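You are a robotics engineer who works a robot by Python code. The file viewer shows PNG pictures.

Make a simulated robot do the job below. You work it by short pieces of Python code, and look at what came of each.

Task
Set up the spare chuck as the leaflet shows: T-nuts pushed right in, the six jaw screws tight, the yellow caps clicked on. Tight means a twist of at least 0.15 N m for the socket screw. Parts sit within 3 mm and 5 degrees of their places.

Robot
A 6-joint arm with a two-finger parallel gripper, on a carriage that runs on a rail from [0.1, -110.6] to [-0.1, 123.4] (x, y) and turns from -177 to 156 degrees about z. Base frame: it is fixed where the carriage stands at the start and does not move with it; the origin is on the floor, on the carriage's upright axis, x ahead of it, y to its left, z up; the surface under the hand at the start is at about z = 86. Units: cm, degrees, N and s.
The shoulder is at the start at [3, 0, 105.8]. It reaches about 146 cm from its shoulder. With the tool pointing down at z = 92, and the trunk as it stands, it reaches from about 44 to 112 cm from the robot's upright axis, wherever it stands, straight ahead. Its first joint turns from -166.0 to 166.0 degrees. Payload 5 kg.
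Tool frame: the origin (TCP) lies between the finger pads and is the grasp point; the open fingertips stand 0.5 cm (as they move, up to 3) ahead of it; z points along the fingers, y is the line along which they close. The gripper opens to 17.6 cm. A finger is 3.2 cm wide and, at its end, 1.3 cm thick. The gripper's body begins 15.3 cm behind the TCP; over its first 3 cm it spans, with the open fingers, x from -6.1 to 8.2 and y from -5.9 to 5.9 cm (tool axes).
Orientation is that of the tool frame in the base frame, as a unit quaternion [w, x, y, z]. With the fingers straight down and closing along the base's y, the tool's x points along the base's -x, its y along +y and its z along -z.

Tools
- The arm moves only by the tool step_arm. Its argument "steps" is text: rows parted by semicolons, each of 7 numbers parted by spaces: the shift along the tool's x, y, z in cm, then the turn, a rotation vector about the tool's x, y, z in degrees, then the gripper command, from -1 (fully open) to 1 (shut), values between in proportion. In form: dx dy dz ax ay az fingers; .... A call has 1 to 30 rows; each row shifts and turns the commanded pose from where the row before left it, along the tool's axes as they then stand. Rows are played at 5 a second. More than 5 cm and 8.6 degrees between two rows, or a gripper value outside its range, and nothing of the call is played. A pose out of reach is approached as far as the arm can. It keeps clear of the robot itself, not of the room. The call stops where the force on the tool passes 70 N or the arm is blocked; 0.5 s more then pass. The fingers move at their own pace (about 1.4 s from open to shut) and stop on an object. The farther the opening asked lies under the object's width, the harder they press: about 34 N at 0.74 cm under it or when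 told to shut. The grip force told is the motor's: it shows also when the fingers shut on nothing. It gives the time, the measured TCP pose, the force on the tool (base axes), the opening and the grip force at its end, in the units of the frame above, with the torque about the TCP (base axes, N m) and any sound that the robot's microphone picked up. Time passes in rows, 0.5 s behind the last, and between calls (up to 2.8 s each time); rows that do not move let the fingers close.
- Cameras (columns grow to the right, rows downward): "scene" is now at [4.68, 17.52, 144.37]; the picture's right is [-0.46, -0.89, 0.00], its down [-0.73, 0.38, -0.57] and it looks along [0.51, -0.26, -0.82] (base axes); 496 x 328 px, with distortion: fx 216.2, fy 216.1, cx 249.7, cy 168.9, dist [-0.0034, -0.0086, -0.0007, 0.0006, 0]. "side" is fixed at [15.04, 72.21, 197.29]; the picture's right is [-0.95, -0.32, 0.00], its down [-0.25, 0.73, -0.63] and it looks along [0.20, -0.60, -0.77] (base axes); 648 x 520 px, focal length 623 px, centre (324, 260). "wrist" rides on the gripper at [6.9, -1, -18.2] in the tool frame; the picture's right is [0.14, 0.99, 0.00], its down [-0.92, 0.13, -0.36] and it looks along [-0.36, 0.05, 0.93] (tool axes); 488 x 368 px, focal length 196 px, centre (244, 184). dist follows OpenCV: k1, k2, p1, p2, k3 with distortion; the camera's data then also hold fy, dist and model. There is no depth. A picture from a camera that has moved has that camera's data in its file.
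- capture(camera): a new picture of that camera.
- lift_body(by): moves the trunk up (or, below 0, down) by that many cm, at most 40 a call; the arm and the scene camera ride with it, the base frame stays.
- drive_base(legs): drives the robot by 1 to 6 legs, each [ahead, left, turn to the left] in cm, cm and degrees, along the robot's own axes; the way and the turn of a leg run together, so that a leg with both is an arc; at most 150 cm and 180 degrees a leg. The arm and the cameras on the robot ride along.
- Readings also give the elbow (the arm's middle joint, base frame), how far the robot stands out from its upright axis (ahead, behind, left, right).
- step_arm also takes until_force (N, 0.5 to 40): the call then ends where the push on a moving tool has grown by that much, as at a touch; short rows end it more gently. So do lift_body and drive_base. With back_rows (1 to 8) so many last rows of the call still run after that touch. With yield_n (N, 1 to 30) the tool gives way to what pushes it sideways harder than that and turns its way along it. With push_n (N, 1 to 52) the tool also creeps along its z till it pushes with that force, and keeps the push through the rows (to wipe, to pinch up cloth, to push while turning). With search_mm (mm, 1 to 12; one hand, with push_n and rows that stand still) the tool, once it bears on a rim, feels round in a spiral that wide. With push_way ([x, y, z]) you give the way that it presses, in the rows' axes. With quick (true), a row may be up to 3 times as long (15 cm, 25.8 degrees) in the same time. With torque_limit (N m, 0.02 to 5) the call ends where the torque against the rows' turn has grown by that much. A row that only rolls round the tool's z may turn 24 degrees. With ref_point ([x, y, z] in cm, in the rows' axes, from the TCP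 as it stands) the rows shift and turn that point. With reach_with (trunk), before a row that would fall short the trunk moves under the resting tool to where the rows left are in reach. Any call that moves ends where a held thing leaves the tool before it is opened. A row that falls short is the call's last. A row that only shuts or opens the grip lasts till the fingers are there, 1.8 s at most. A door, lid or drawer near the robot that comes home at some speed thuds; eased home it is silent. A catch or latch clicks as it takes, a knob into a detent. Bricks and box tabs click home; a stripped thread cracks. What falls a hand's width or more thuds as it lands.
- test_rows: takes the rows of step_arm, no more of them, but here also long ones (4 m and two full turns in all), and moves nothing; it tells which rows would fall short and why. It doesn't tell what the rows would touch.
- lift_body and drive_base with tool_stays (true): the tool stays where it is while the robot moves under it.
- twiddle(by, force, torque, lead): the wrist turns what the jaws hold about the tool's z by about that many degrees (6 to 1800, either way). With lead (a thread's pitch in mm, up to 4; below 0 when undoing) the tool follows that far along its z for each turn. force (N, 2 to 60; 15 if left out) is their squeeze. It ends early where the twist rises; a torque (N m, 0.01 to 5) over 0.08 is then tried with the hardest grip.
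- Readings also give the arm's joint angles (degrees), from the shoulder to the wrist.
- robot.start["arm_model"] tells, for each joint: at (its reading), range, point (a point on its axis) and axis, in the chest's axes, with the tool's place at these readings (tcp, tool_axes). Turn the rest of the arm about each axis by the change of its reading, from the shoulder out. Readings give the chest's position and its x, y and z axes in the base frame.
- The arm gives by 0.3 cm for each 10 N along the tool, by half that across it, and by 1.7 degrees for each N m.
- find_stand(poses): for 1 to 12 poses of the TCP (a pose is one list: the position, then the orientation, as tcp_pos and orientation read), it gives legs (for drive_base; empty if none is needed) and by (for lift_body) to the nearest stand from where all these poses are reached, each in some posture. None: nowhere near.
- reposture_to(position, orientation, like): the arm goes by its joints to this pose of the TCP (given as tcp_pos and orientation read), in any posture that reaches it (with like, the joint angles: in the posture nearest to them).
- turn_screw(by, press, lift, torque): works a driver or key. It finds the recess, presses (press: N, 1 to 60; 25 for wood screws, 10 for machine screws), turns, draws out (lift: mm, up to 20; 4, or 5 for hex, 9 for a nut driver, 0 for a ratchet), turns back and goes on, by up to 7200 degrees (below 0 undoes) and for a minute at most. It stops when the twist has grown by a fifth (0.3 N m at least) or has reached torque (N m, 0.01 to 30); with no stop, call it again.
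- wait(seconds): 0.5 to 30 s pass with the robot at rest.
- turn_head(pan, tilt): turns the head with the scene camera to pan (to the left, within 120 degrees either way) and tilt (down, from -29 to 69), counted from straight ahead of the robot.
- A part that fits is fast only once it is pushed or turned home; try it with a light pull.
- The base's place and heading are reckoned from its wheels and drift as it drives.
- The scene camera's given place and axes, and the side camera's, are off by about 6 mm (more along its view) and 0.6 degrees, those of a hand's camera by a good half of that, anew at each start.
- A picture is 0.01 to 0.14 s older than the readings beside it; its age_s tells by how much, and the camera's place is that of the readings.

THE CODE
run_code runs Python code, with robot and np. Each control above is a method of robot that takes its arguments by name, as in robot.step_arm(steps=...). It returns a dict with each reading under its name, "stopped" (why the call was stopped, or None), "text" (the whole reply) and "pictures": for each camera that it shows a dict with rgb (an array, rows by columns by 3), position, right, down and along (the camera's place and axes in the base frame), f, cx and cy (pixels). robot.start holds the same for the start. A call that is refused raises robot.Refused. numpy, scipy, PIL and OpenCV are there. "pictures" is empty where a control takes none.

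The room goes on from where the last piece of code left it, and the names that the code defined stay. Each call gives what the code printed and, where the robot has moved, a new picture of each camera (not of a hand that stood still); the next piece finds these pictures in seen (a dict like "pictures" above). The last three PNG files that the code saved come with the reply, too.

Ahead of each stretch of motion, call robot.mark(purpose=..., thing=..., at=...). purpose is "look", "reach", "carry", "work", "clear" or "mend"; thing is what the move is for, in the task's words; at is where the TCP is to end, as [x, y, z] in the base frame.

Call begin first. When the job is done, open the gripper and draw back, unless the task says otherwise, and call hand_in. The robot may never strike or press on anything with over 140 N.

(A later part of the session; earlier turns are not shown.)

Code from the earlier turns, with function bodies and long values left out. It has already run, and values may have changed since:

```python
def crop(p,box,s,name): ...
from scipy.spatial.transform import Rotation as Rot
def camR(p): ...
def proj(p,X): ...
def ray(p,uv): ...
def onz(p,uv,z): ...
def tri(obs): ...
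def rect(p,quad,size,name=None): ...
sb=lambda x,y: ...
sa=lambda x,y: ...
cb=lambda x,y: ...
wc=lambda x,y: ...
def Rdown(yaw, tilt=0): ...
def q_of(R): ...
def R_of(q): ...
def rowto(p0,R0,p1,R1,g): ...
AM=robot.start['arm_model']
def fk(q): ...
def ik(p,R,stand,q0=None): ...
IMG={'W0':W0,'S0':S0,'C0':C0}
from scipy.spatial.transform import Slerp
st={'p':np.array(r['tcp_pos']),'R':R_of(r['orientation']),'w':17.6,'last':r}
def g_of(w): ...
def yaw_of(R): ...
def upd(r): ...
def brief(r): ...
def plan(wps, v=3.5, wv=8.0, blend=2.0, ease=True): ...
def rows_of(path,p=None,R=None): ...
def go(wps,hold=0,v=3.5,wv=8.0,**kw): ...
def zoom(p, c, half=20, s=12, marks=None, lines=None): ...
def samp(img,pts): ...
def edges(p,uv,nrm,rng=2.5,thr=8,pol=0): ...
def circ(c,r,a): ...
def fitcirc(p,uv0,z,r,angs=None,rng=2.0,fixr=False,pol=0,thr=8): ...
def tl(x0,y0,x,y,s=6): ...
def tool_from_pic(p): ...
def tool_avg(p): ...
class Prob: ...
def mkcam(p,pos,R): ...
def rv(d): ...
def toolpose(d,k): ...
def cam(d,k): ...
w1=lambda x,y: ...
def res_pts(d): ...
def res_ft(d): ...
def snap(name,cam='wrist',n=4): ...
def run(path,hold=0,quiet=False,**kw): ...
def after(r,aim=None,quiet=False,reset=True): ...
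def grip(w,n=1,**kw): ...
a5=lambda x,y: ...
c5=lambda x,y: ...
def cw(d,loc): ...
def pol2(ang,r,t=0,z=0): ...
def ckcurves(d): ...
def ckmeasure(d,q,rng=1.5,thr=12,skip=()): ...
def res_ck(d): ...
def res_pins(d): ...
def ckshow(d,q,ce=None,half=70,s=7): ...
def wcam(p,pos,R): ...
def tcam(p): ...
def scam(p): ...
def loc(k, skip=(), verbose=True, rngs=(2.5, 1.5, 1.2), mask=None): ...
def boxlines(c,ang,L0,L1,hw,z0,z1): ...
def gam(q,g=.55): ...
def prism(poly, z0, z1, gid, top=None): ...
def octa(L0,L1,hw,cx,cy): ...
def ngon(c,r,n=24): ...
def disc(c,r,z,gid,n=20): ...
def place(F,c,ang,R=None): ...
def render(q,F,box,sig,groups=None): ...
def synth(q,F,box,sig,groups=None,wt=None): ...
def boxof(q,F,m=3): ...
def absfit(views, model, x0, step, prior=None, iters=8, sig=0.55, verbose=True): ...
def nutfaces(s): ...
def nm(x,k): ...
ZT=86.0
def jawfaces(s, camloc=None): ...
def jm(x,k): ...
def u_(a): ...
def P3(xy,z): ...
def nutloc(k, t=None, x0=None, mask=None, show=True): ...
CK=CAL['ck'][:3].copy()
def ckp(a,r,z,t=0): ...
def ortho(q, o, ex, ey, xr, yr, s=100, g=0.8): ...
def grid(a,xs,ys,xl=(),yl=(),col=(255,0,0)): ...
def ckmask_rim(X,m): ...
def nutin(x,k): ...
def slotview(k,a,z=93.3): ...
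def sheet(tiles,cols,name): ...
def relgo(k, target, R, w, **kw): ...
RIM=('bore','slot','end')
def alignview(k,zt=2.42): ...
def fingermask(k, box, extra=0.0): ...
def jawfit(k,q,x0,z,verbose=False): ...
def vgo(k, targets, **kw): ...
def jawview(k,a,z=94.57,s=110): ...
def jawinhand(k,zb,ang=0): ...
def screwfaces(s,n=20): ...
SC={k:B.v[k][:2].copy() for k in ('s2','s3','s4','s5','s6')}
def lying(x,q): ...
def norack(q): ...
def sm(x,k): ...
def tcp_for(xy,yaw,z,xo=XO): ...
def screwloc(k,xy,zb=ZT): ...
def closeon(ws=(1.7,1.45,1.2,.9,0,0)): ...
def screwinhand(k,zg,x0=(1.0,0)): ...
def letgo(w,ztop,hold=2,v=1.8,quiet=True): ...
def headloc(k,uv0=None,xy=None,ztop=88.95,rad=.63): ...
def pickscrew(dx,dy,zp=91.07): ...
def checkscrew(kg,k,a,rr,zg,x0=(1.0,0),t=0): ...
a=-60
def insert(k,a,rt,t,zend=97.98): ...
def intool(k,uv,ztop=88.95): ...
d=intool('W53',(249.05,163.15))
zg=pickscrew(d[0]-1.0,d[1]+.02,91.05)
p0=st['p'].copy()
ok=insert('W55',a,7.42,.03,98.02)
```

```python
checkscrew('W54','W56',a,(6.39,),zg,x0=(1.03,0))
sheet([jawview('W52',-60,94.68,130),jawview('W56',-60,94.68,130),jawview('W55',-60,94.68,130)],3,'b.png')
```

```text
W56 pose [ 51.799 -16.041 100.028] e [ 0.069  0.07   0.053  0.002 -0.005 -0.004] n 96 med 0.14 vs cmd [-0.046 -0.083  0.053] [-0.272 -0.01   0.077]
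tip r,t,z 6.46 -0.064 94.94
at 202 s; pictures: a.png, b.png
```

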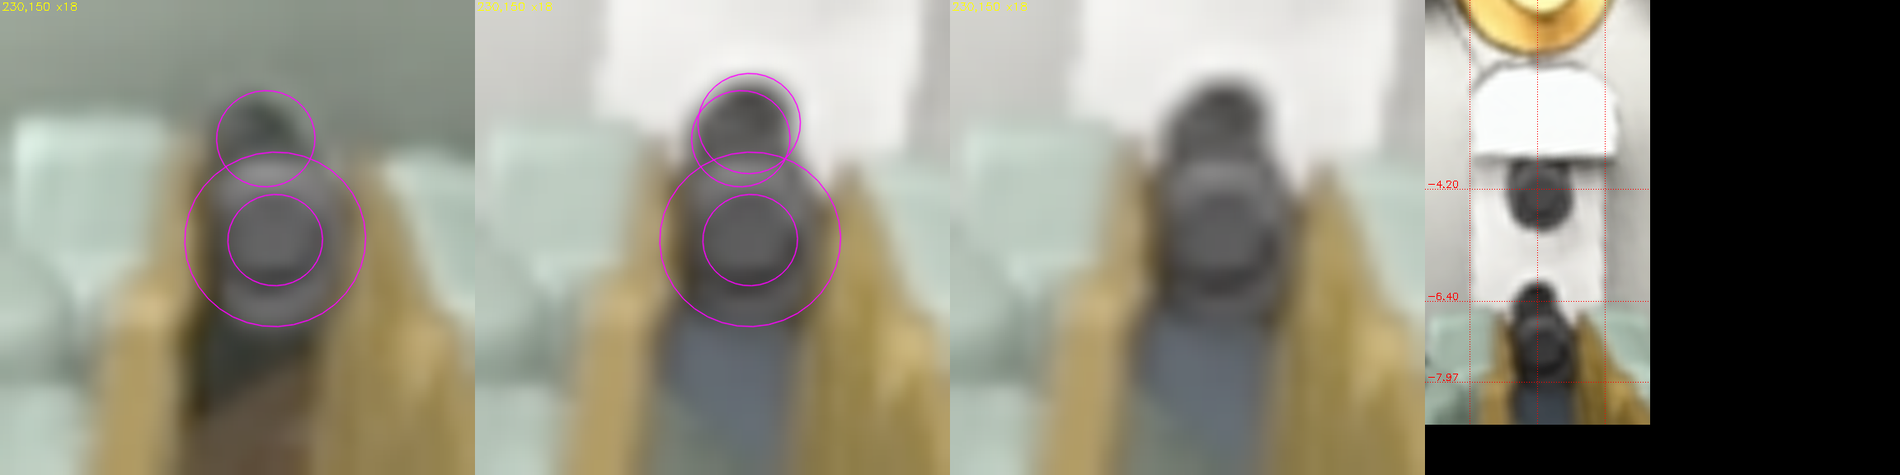

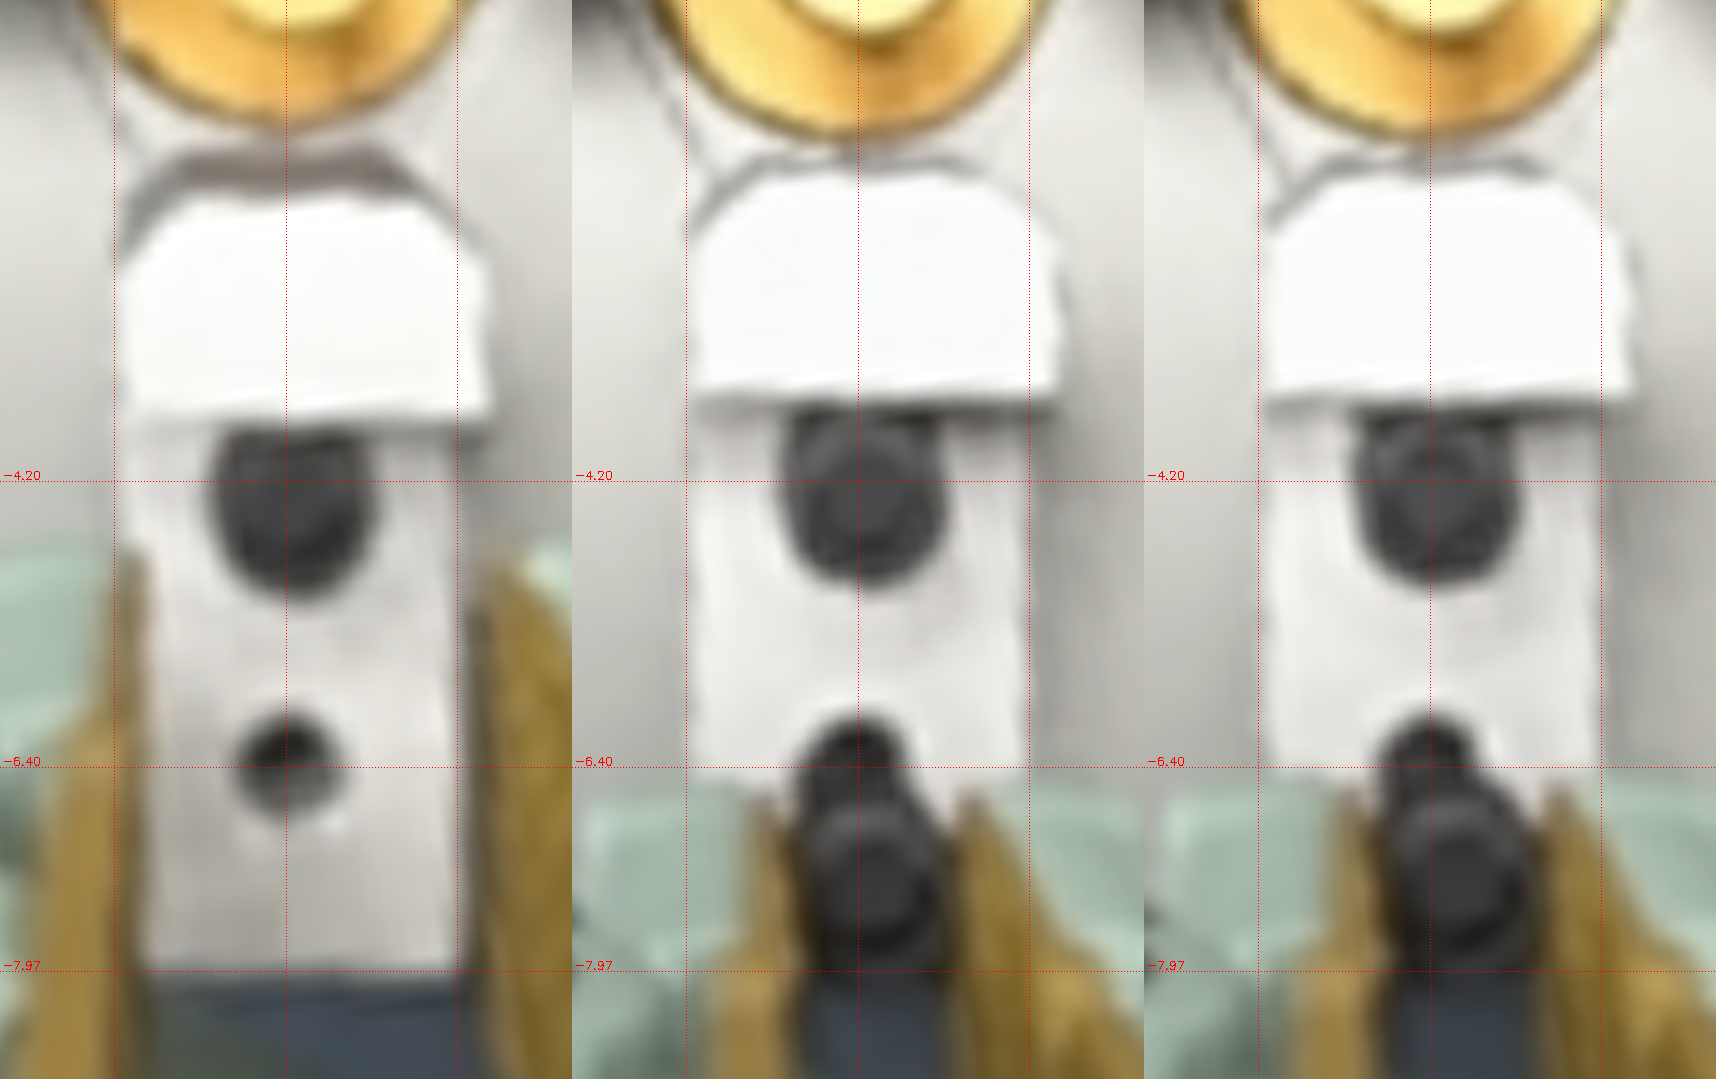

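```python
robot.mark(purpose='mend',thing='jaw screw',at=[float(v) for v in ckp(a,7.42,98)])
r=vgo('W56',[(ckp(a,7.43,100.2,.05),Rdown(a),None),(ckp(a,7.43,98.02,.05),None,None)],v=.2,until_force=4,hold=1)
if r['stopped']: st['p']=ckp(a,7.43,st['mp'][2],.05); st['R']=Rdown(a)
ok=st['mp'][2]<98.25
if ok:
    robot.mark(purpose='clear',thing='jaw screw',at=[float(v) for v in ckp(a,7.4,101)])
    r=letgo(2.2,101.8)
    snap('W56',n=6); loc('W56',skip=RIM)
    g=tcp_for(SC['s3'],0,92.8,-1.0)
    robot.mark(purpose='reach',thing='jaw screw',at=[float(g[0]),float(g[1]),91.1])
    r=go([((52.5,3,101.8),Rdown(-25),2.3),(P3(g,98.5)+[0,-3,0],Rdown(-3),2.3),(P3(g,95.5),Rdown(0),2.3),(g,None,2.3,1.5)])
    snap('W57',n=6); c_,t=headloc('W57',xy=SC['s3']); snap('S57','side')
    sheet([zoom(gam(IMG['W56'],.7),(246,150),25,11),t,zoom(IMG['S57'],(295,240),24,12)],3,'a.png')
else: checkscrew('W54','W56',a,(6.39,),zg,x0=(1.03,0))
```

```text
t 205.2 p [51.9, -15.91, 97.95] yaw -59.90 z [0.001, -0.003, -1.0] F [-0.5, 0.1, 2.6] M [0.02, 0.03, -0.04] w 1.28 gf 34.2 stop None
   | joints allow a turn about the tool's z of: [60.0, -270.0]
   aim [ 51.87 -15.96  98.02] err [ 0.03  0.05 -0.07] [-0.05 -0.1   0.01] [-0.16 -0.04  0.1 ] [-0.08 -0.03  0.05]
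W56 pose [ 51.826 -15.958 101.75 ] e [ 0.075 -0.063  0.007 -0.005 -0.006 -0.001] n 93 med 0.13 vs cmd [-0.042 -0.001 -0.05 ] [-0.046 -0.167  0.032]
t 210.5 p [52.84, 17.87, 92.6] yaw -0.11 z [-0.0, -0.008, -1.0] F [0.5, 0.3, -1.1] M [0.0, 0.01, 0.0] w 2.25 gf 0.1 stop None
   | joints allow a turn about the tool's z of: [110.0, -230.0]
   aim [52.97 17.93 92.8 ] err [-0.13 -0.06 -0.2 ] [-0.04  0.12 -0.35] [-0.46  0.   -0.11] [-0.35  0.12 -0.14]
W57 head [53.968 17.864 88.95 ] [245.049 179.923] rms 0.42 in tool [-1.085 -0.07   3.574]
at 210 s; pictures: scene, wrist, side, a.png
```

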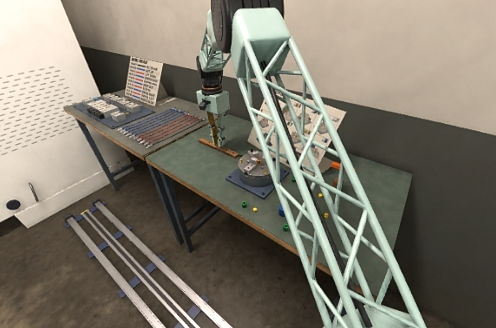

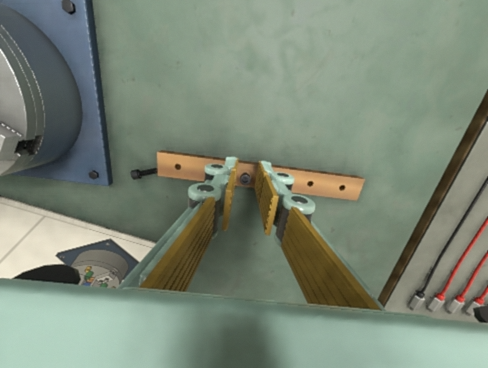

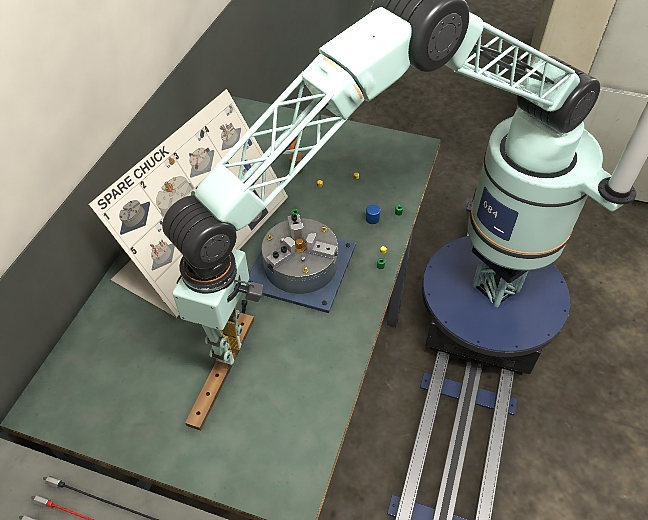

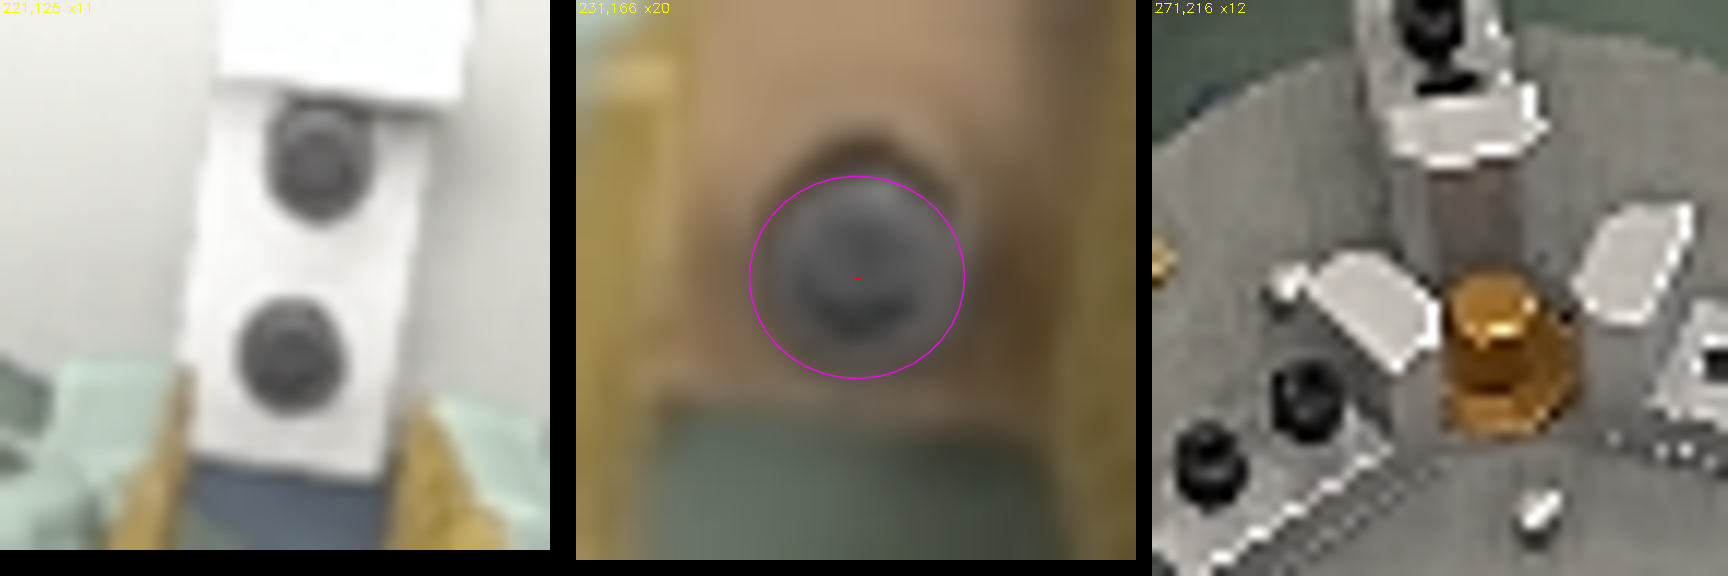

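```python
st['p'][2]-=.22
zg=pickscrew(-.05,-.05,91.05)
snap('W58',n=6)
a=180
robot.mark(purpose='carry',thing='jaw screw',at=[float(v) for v in ckp(a,5.2,98)])
p0=st['p'].copy()
r=go([(P3(p0,93.5),None,None,1.0),(P3(p0,96.5),None,None,2.2),(P3(p0,101)+[-3,-7,0],None,None),(ckp(a,5.3,103.3,-2),None,None),(ckp(a,5.23,102.3),None,None,1.5),(ckp(a,5.23,100.5),None,None,1.0)])
def checkscrew(kg,k,a,rr,zg,x0=(1.0,0),t=0):
    snap(k,n=8); pos,R=loc(k,skip=RIM); q,L=screwinhand(k,zg,x0)
    Hq=IMG[k]['q']; L2=[proj(Hq,circ(ckp(a,r_,94.68,t),.42,np.arange(0,361,10.))) for r_ in rr]
    d=pos+R.apply([x0[0],x0[1],zg-ZT])-CK; print('tip r,t,z',round(d@u_(a),3),round(d@u_(a+90),3),round(d[2]+CK[2],2))
    c=L[0].mean(0)-[0,4]
    sheet([zoom(gam(IMG[kg],.6),c,16,18,None,L),zoom(gam(IMG[k],.6),c,16,18,None,L+L2),zoom(gam(IMG[k],.6),c,16,18)],4,'a.png')
    sheet([jawview(k,a,94.68,110)],1,'b.png')
checkscrew('W58','W59',a,(4.23,6.43),zg,x0=(-1.0,0))
```

```text
t 213.3 p [52.95, 17.95, 91.13] yaw -0.11 z [-0.0, -0.004, -1.0] F [0.3, -0.2, -0.3] M [0.03, 0.03, 0.01] w 1.34 gf 33.4 stop None
   | mean force: [-0.16, -0.05, 0.02]
   | joints allow a turn about the tool's z of: [110.0, -230.0]
   aim [53.02 17.88 91.05] err [-0.07  0.07  0.08] [0.11 0.11 0.09] [-0.23  0.   -0.11] [-0.26 -0.01 -0.06]
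t 217.4 p [42.82, -9.47, 100.62] yaw -0.11 z [-0.0, -0.004, -1.0] F [-0.8, 1.1, -0.3] M [-0.01, -0.01, 0.02] w 1.34 gf 33.5 stop None
   | joints allow a turn about the tool's z of: [120.0, -220.0]
   aim [ 42.88  -9.55 100.5 ] err [-0.06  0.08  0.12] [-0.09  0.02  0.25] [-0.23  0.   -0.11] [-0.42  0.03 -0.13]
W59 pose [ 42.869  -9.503 100.648] e [ 0.063 -0.003 -0.037 -0.009  0.018 -0.   ] n 76 med 0.09 vs cmd [-0.01   0.045  0.148] [-0.333  0.032 -0.122]
tip r,t,z 4.243 -0.013 95.51
at 217 s; pictures: scene, wrist, side, a.png, b.png
```

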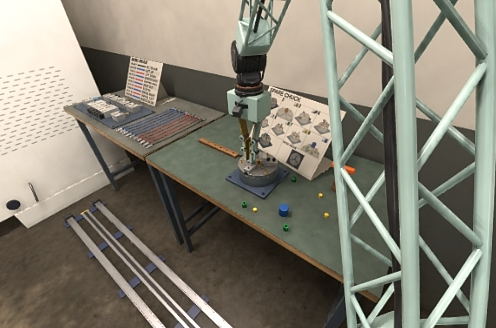

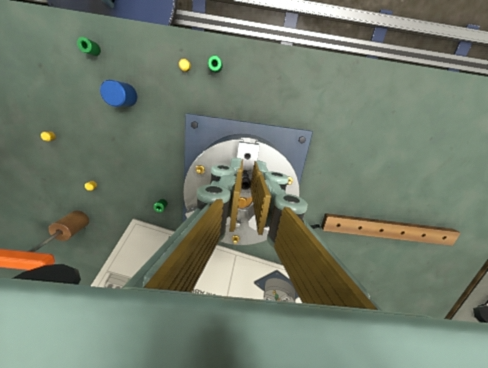

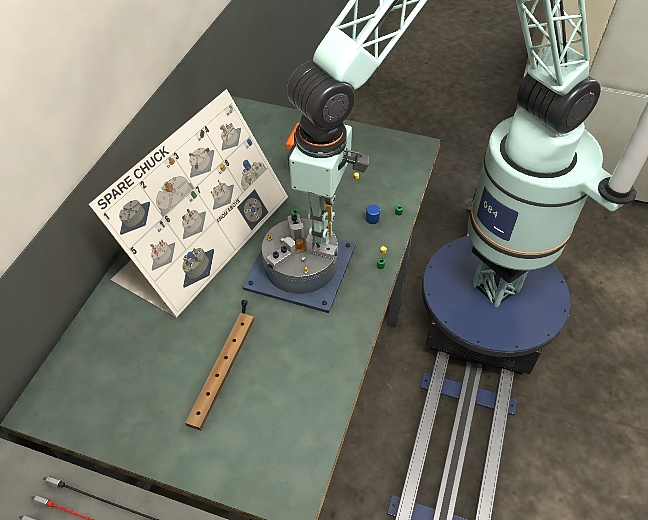

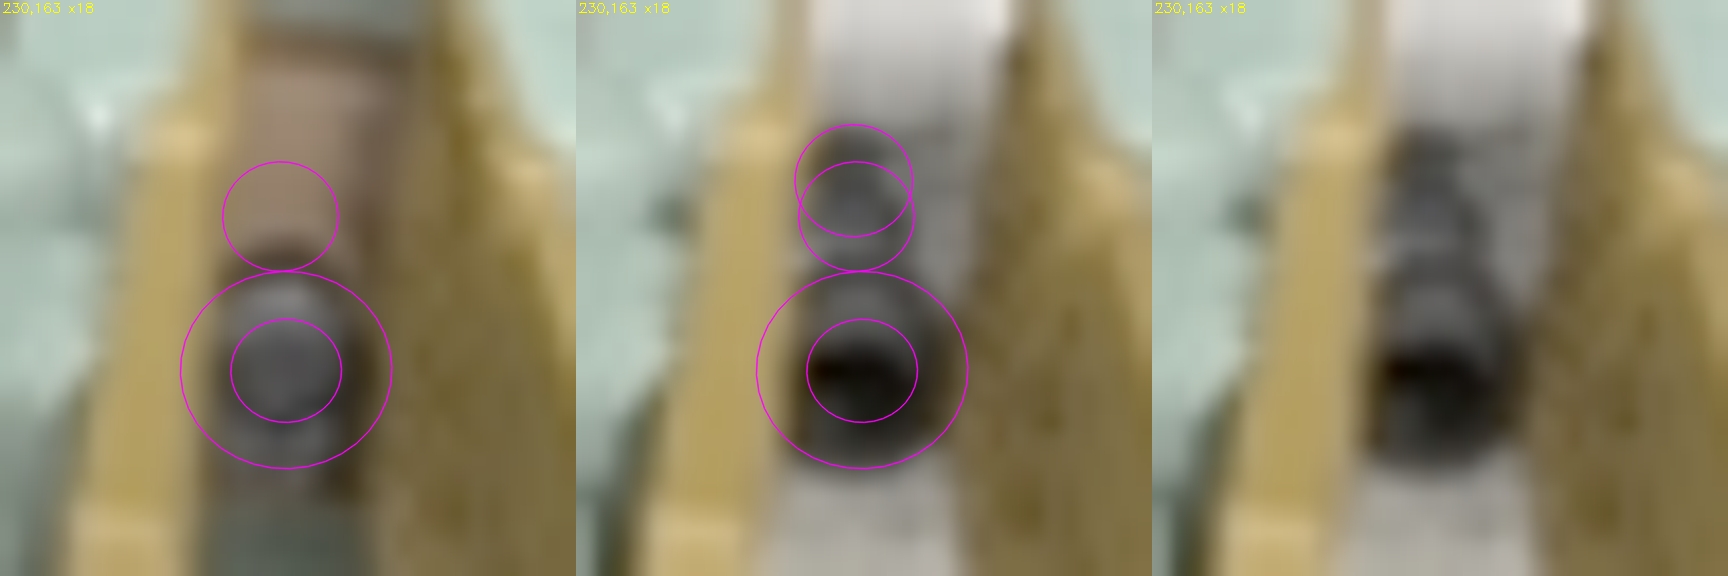

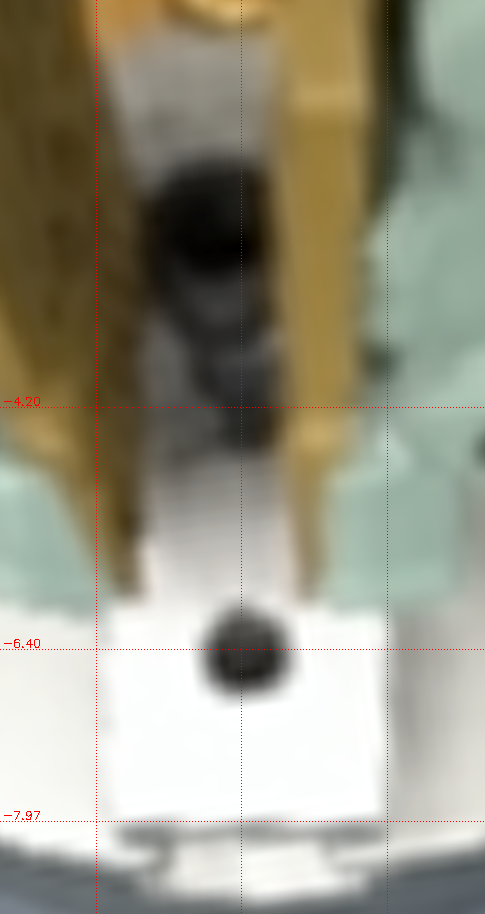

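```python
pos=IMG['W59']['T'][0]; tnow=(pos-CK)@u_(a+90); print(tnow)
r=vgo('W59',[(ckp(a,5.25,100.3,tnow+.05),None,None),(ckp(a,5.25,98.08,tnow+.05),None,None)],v=.2,until_force=4,hold=1)
if r['stopped']: st['p']=ckp(a,5.25,st['mp'][2],tnow+.05); st['R']=Rdown(0)
checkscrew('W58','W60',a,(4.23,6.43),zg,x0=(-1.0,0))
```

```text
-0.04450734539575133
t 221.1 p [42.75, -9.61, 98.03] yaw -0.11 z [-0.0, -0.004, -1.0] F [0.2, 0.0, 0.5] M [0.04, -0.02, 0.0] w 1.34 gf 33.4 stop stopped in row 16: the force on the tool changed by as much as was asked; the commanded pose now lies on the row's line, as far along as the tool got
   | joints allow a turn about the tool's z of: [120.0, -220.0]
   | stopped in row 16: the force on the tool changed by as much as was asked; the commanded pose now lies on the row's line, as far along as the tool got
   aim [42.86 -9.55 98.08] err [-0.11 -0.06 -0.05] [-0.06 -0.03  0.03] [-0.23  0.   -0.11] [-0.27  0.05 -0.05]
W60 pose [42.828 -9.562 98.026] e [ 0.055  0.034 -0.044 -0.004  0.017  0.001] n 72 med 0.06 vs cmd [-0.032 -0.009 -0.044] [-0.255  0.04  -0.079]
tip r,t,z 4.285 0.039 92.89
at 221 s; pictures: scene, wrist, side, a.png, b.png
```

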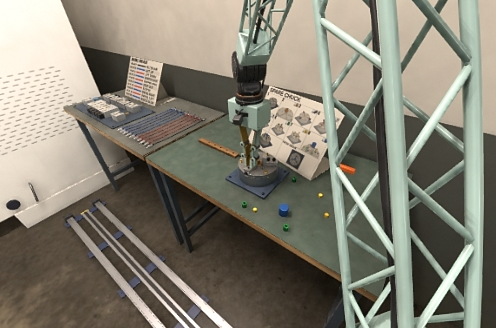

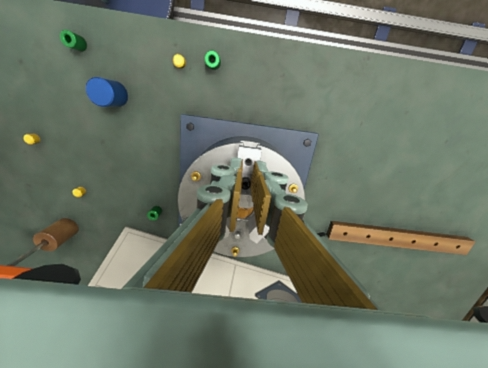

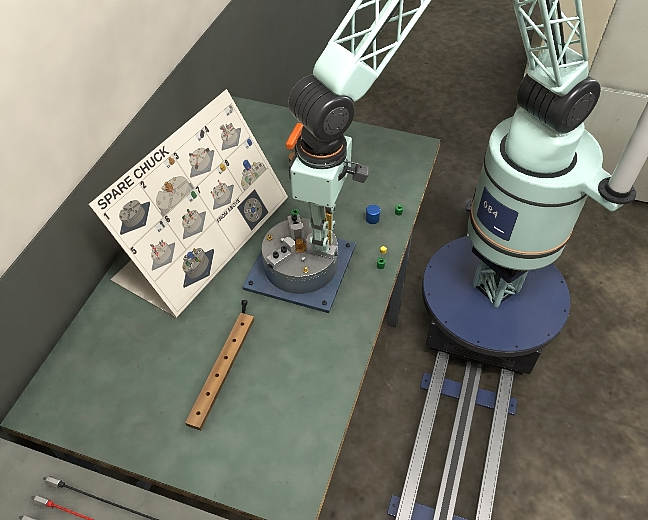

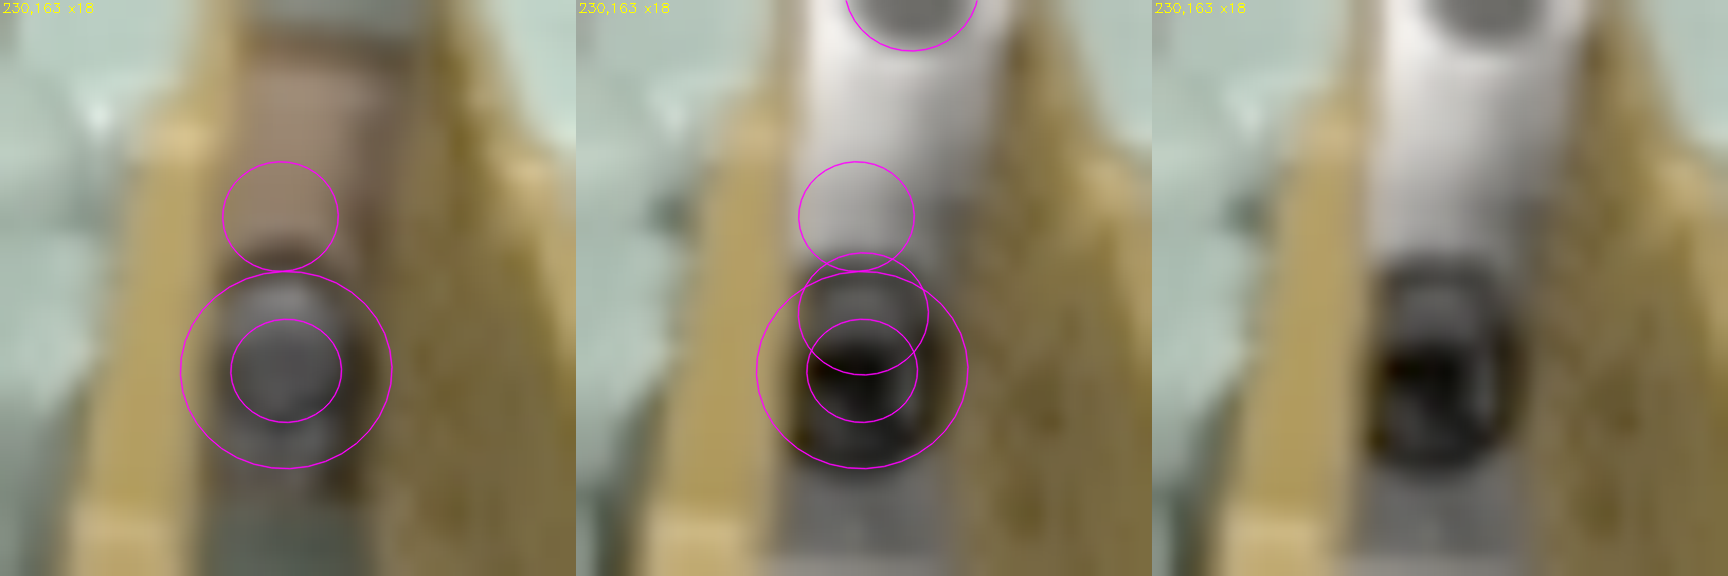

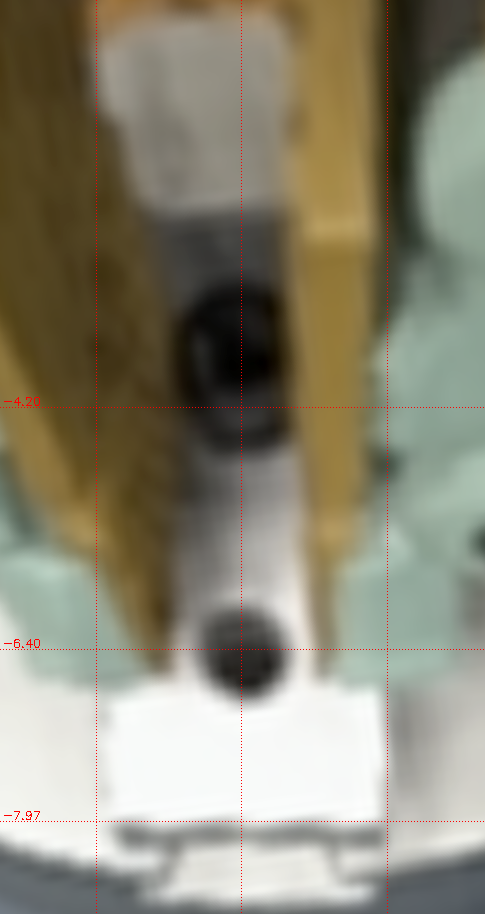

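```python
STAND=(-66.0,54.8,105.78)
def Rlev(psi,pitch=84.): return Rdown(psi+180,pitch)
R=Rlev(20); print(R.apply([0,0,1]),R.apply([1,0,0]))
HOLE=ckp(180,6.43,94.68,.02)
hd_t=np.array([-1.15,0,2.6])
def joints_pts(q):
    T=np.eye(4); out=[]
    for i in range(7):
        ax=np.array(AM['axis'][i],float); p=np.array(AM['point'][i]); out.append(T[:3,:3]@p+T[:3,3])
        if np.linalg.norm(ax)<.5: continue
        Rm=Rot.from_rotvec(ax/np.linalg.norm(ax)*np.radians(q[i]-AM['at'][i])).as_matrix(); A=np.eye(4);A[:3,:3]=Rm;A[:3,3]=p-Rm@p;T=T@A
    return Rot.from_euler('z',STAND[1],degrees=True).apply(np.array(out))+[0,STAND[0],STAND[2]]
pk=P3((56.13,3.94),89.1)+1.15*u_(-72)
for psi in (0,15,30,40):
    R1=Rlev(psi); p1=HOLE+[0,0,.9]-R1.apply(hd_t)
    q,c=ik(pk,Rdown(108),STAND); 
    sl=Slerp([0,1],Rot.concatenate([Rdown(108),R1])); Q=[]
    for t in np.linspace(0,1,21):
        q,c=ik((1-t)*(pk+[0,0,15])+t*(p1+[0,0,7]),sl(t),STAND,q); Q.append(q)
    q,c=ik(p1,R1,STAND,q)
    print(psi,p1,np.round(q,1),round(c,4),'elbow,wrist',np.round(joints_pts(q)[[3,5]],1).tolist()); print(np.round(np.array(Q)[::4],0))
a1,xs,ys=ortho(IMG['W57']['q'],[0,0,86.8],[1,0,0],[0,-1,0],(52,60),(-8,2),80,.7)
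a2,_,_=ortho(IMG['W22']['q'],[0,0,86.8],[1,0,0],[0,-1,0],(52,60),(-8,2),80,.7)
sheet([grid(t,xs,ys,(54,56,58),(0,-2,-4,-6)) for t in (a1,a2)],2,'a.png')
```

```text
[ 0.935  0.34  -0.105] [0.098 0.036 0.995]
0 [39.214 -9.567 96.995] [-30.6  46.2  -0.  134.2 -94.7  84.    0.4] 0.0 elbow,wrist [[5.8, -13.7, 147.5], [6.1, -9.6, 100.5]]
[[  4.  37.   0.  81.   0.  62. -58.]
 [ -4.  33.  -0.  90. -21.  58. -50.]
 [-12.  31.   0. 100. -43.  57. -39.]
 [-19.  31.  -0. 112. -64.  62. -26.]
 [-26.  34.  -0. 123. -81.  71. -15.]
 [-31.  39.   0. 135. -94.  83.  -7.]]
15 [ 39.298 -10.205  96.995] [ -28.1   46.2   -0.   145.2 -112.8   88.4   10.6] 0.0 elbow,wrist [[7.9, -13.9, 147.5], [7.3, -18.8, 100.5]]
[[   4.   37.    0.   81.    0.   62.  -58.]
 [  -4.   32.    0.   93.  -22.   54.  -51.]
 [ -12.   29.   -0.  106.  -49.   51.  -37.]
 [ -19.   28.   -0.  119.  -76.   55.  -20.]
 [ -25.   31.   -0.  133.  -97.   66.   -6.]
 [ -28.   37.    0.  146. -112.   85.    3.]]
30 [ 39.544 -10.8    96.995] [ -21.    48.4   -0.   154.6 -133.6  100.1   16.6] 0.0 elbow,wrist [[14.4, -13.5, 145.5], [10.9, -27.4, 100.5]]
[[   4.   37.    0.   81.    0.   62.  -58.]
 [  -3.   31.   -0.   95.  -23.   50.  -52.]
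 [ -11.   26.   -0.  110.  -55.   44.  -34.]
 [ -18.   25.    0.  126.  -90.   49.  -11.]
 [ -22.   29.   -0.  141. -116.   66.    4.]
 [ -21.   38.   -0.  155. -134.   93.    9.]]
40 [ 39.791 -11.152  96.995] [ -13.    50.6    0.   159.2 -150.4  110.3   14.3] 0.0 elbow,wrist [[21.8, -14.4, 143.5], [14.4, -32.4, 100.5]]
[[   4.   37.    0.   81.    0.   62.  -58.]
 [  -3.   30.    0.   97.  -24.   48.  -53.]
 [ -10.   25.   -0.  114.  -60.   39.  -32.]
 [ -16.   24.    0.  130. -102.   46.   -4.]
 [ -18.   28.   -0.  146. -131.   67.   10.]
 [ -13.   39.    0.  160. -152.  100.    9.]]
at 221 s; pictures: a.png
```

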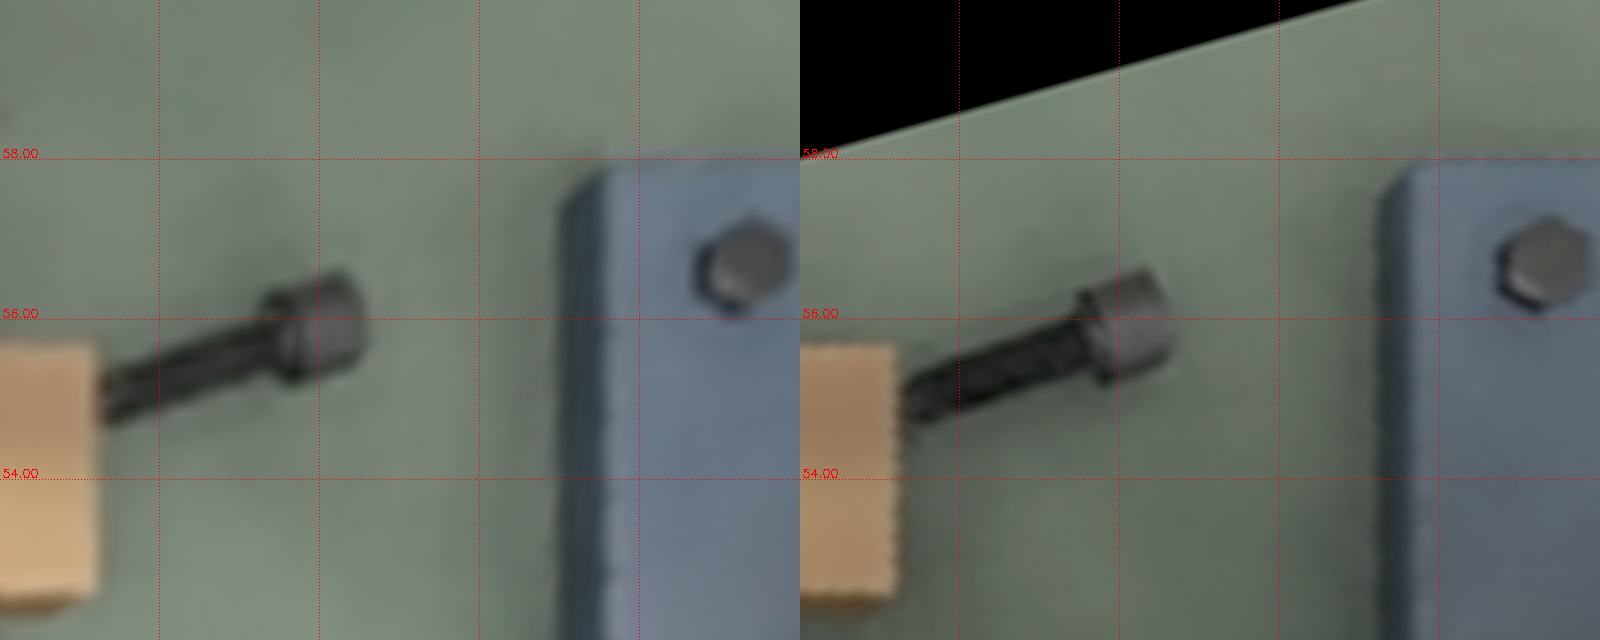

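```python
robot.mark(purpose='clear',thing='jaw screw',at=[float(v) for v in ckp(180,5.25,101.8)])
r=letgo(2.2,101.8)
snap('W61',n=6); loc('W61',skip=RIM)
pk=P3((56.1,3.96),0)+1.05*u_(-72)
robot.mark(purpose='reach',thing='jaw screw',at=[float(pk[0]),float(pk[1]),89.1])
r=go([(P3(pk,101.5)+[-2,0,0],Rdown(88),2.1),(P3(pk,96),Rdown(108),2.0),(P3(pk,91.0),Rdown(108),2.0,1.8)],wv=8.4)
snap('W62',n=8); p=IMG['W62']; p['T']=tool_avg(p); p['q']=wcam(p,*p['T'])
q=tcam(p); zt=p['T'][0][2]-86.5
a1,xs,ys=ortho(q,[0,0,zt],[1,0,0],[0,1,0],(-5,4),(-3,3),110,.6)
sheet([grid(a1,xs,ys,(-1.6,-1.05,1.6),(-.65,0,.65)),jawview('W61',180,94.68,110)],2,'a.png')
```

```text
W61 pose [ 42.865  -9.52  101.75 ] e [ 0.035 -0.046 -0.008 -0.002  0.011 -0.001] n 75 med 0.08 vs cmd [ 0.005  0.033 -0.05 ] [-0.269  0.013 -0.101]
t 227.1 p [56.45, 2.95, 90.84] yaw 107.98 z [-0.005, -0.006, -1.0] F [0.3, 0.0, -0.8] M [0.0, 0.05, 0.01] w 1.94 gf 0.1 stop None
   | joints allow a turn about the tool's z of: [230.0, -110.0]
   aim [56.42  2.96 91.  ] err [ 0.03 -0.01 -0.16] [-0.09 -0.04 -0.18] [-0.37  0.27 -0.02] [-0.49  0.06  0.01]
at 227 s; pictures: scene, wrist, side, a.png
```

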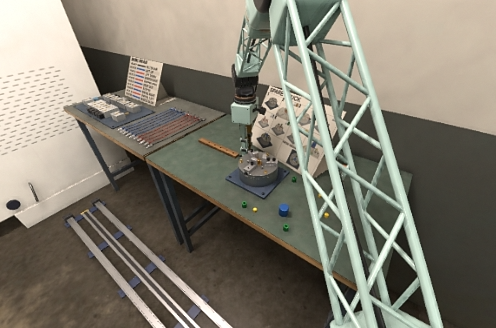

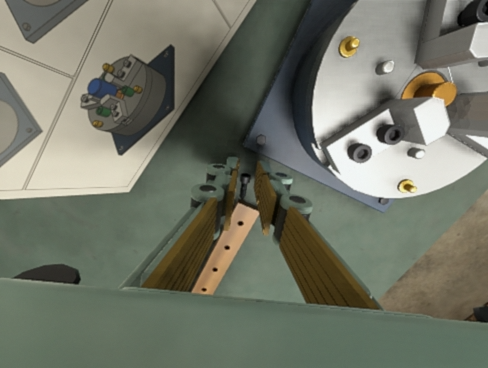

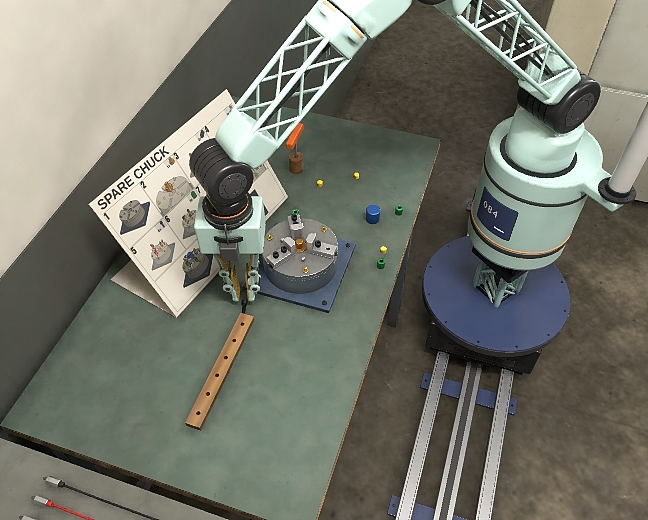

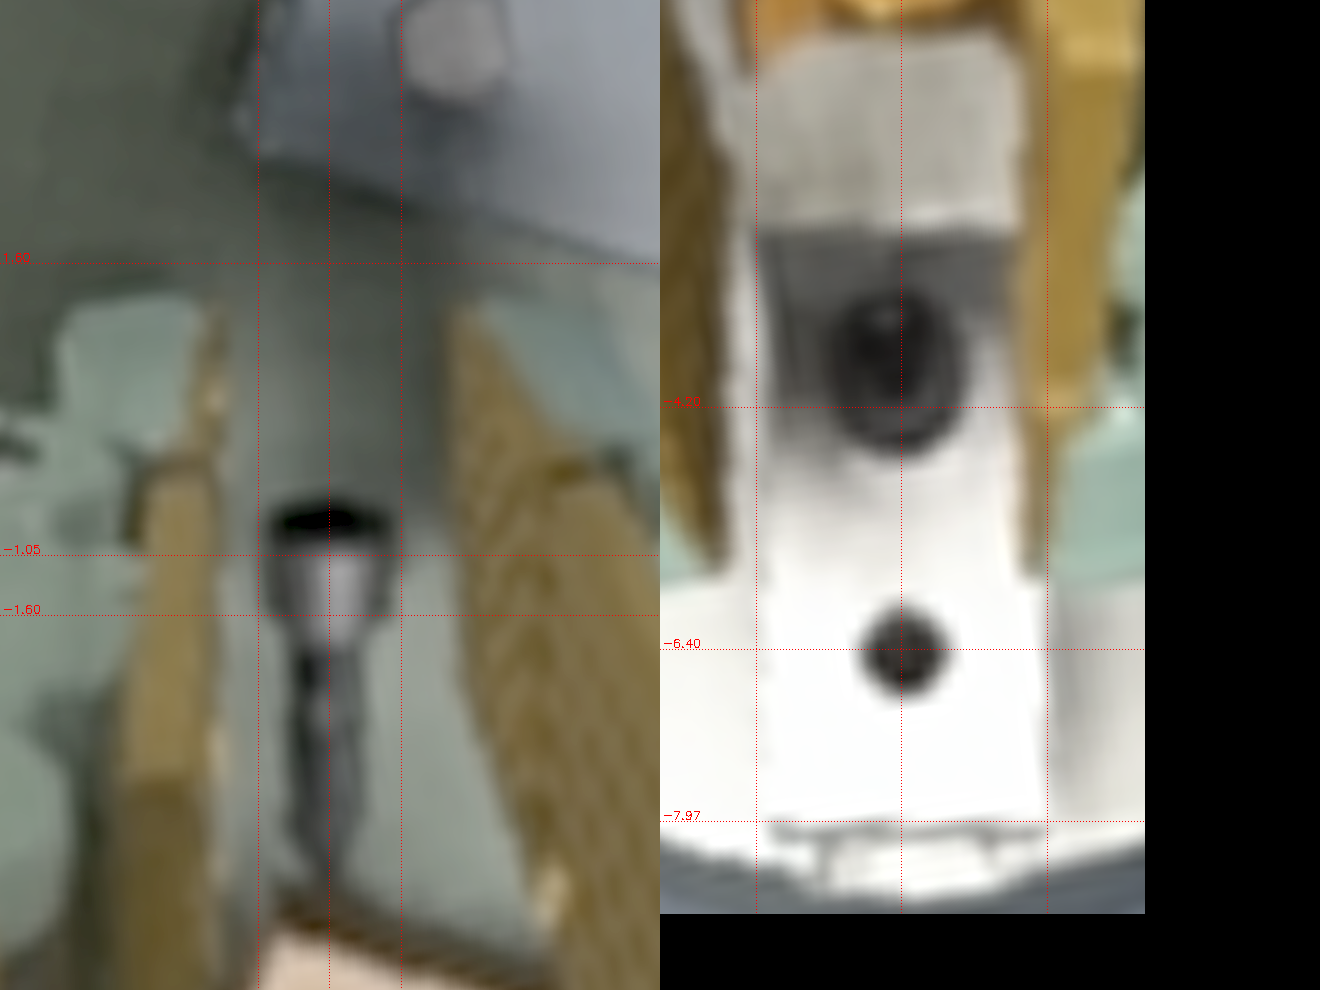

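```python
p0=st['p']+st['R'].apply([-.08,0,0])
r=go([(P3(p0,89.9),None,1.9,.4),(P3(p0,88.85),None,1.9,.12)],until_force=3,hold=1)
snap('W63',n=8); p=IMG['W63']; p['T']=tool_avg(p); p['q']=wcam(p,*p['T'])
q=tcam(p); T=[]
for zt in (2.45,):
    a1,xs,ys=ortho(q,[0,0,zt],[1,0,0],[0,1,0],(-5,4),(-3,3),110,.6); T.append(grid(a1,xs,ys,(-1.6,-1.05,1.6),(-.65,0,.65)))
sheet(T+[zoom(snap('S63','side'),(245,300),24,16)],2,'a.png')
```

```text
t 230.2 p [56.39, 2.89, 88.83] yaw 107.98 z [-0.002, -0.006, -1.0] F [0.5, 0.7, 0.5] M [0.0, -0.02, 0.01] w 1.94 gf 0.1 stop stopped in row 13: the force on the tool changed by as much as was asked; the commanded pose now lies on the row's line, as far along as the tool got
   | joints allow a turn about the tool's z of: [230.0, -110.0]
   | stopped in row 13: the force on the tool changed by as much as was asked; the commanded pose now lies on the row's line, as far along as the tool got
   aim [56.4   3.04 88.85] err [-0.01 -0.15 -0.02] [-0.12 -0.23  0.13] [-0.35  0.11 -0.02] [-0.36  0.08 -0.  ]
at 230 s; pictures: scene, wrist, side, a.png
```

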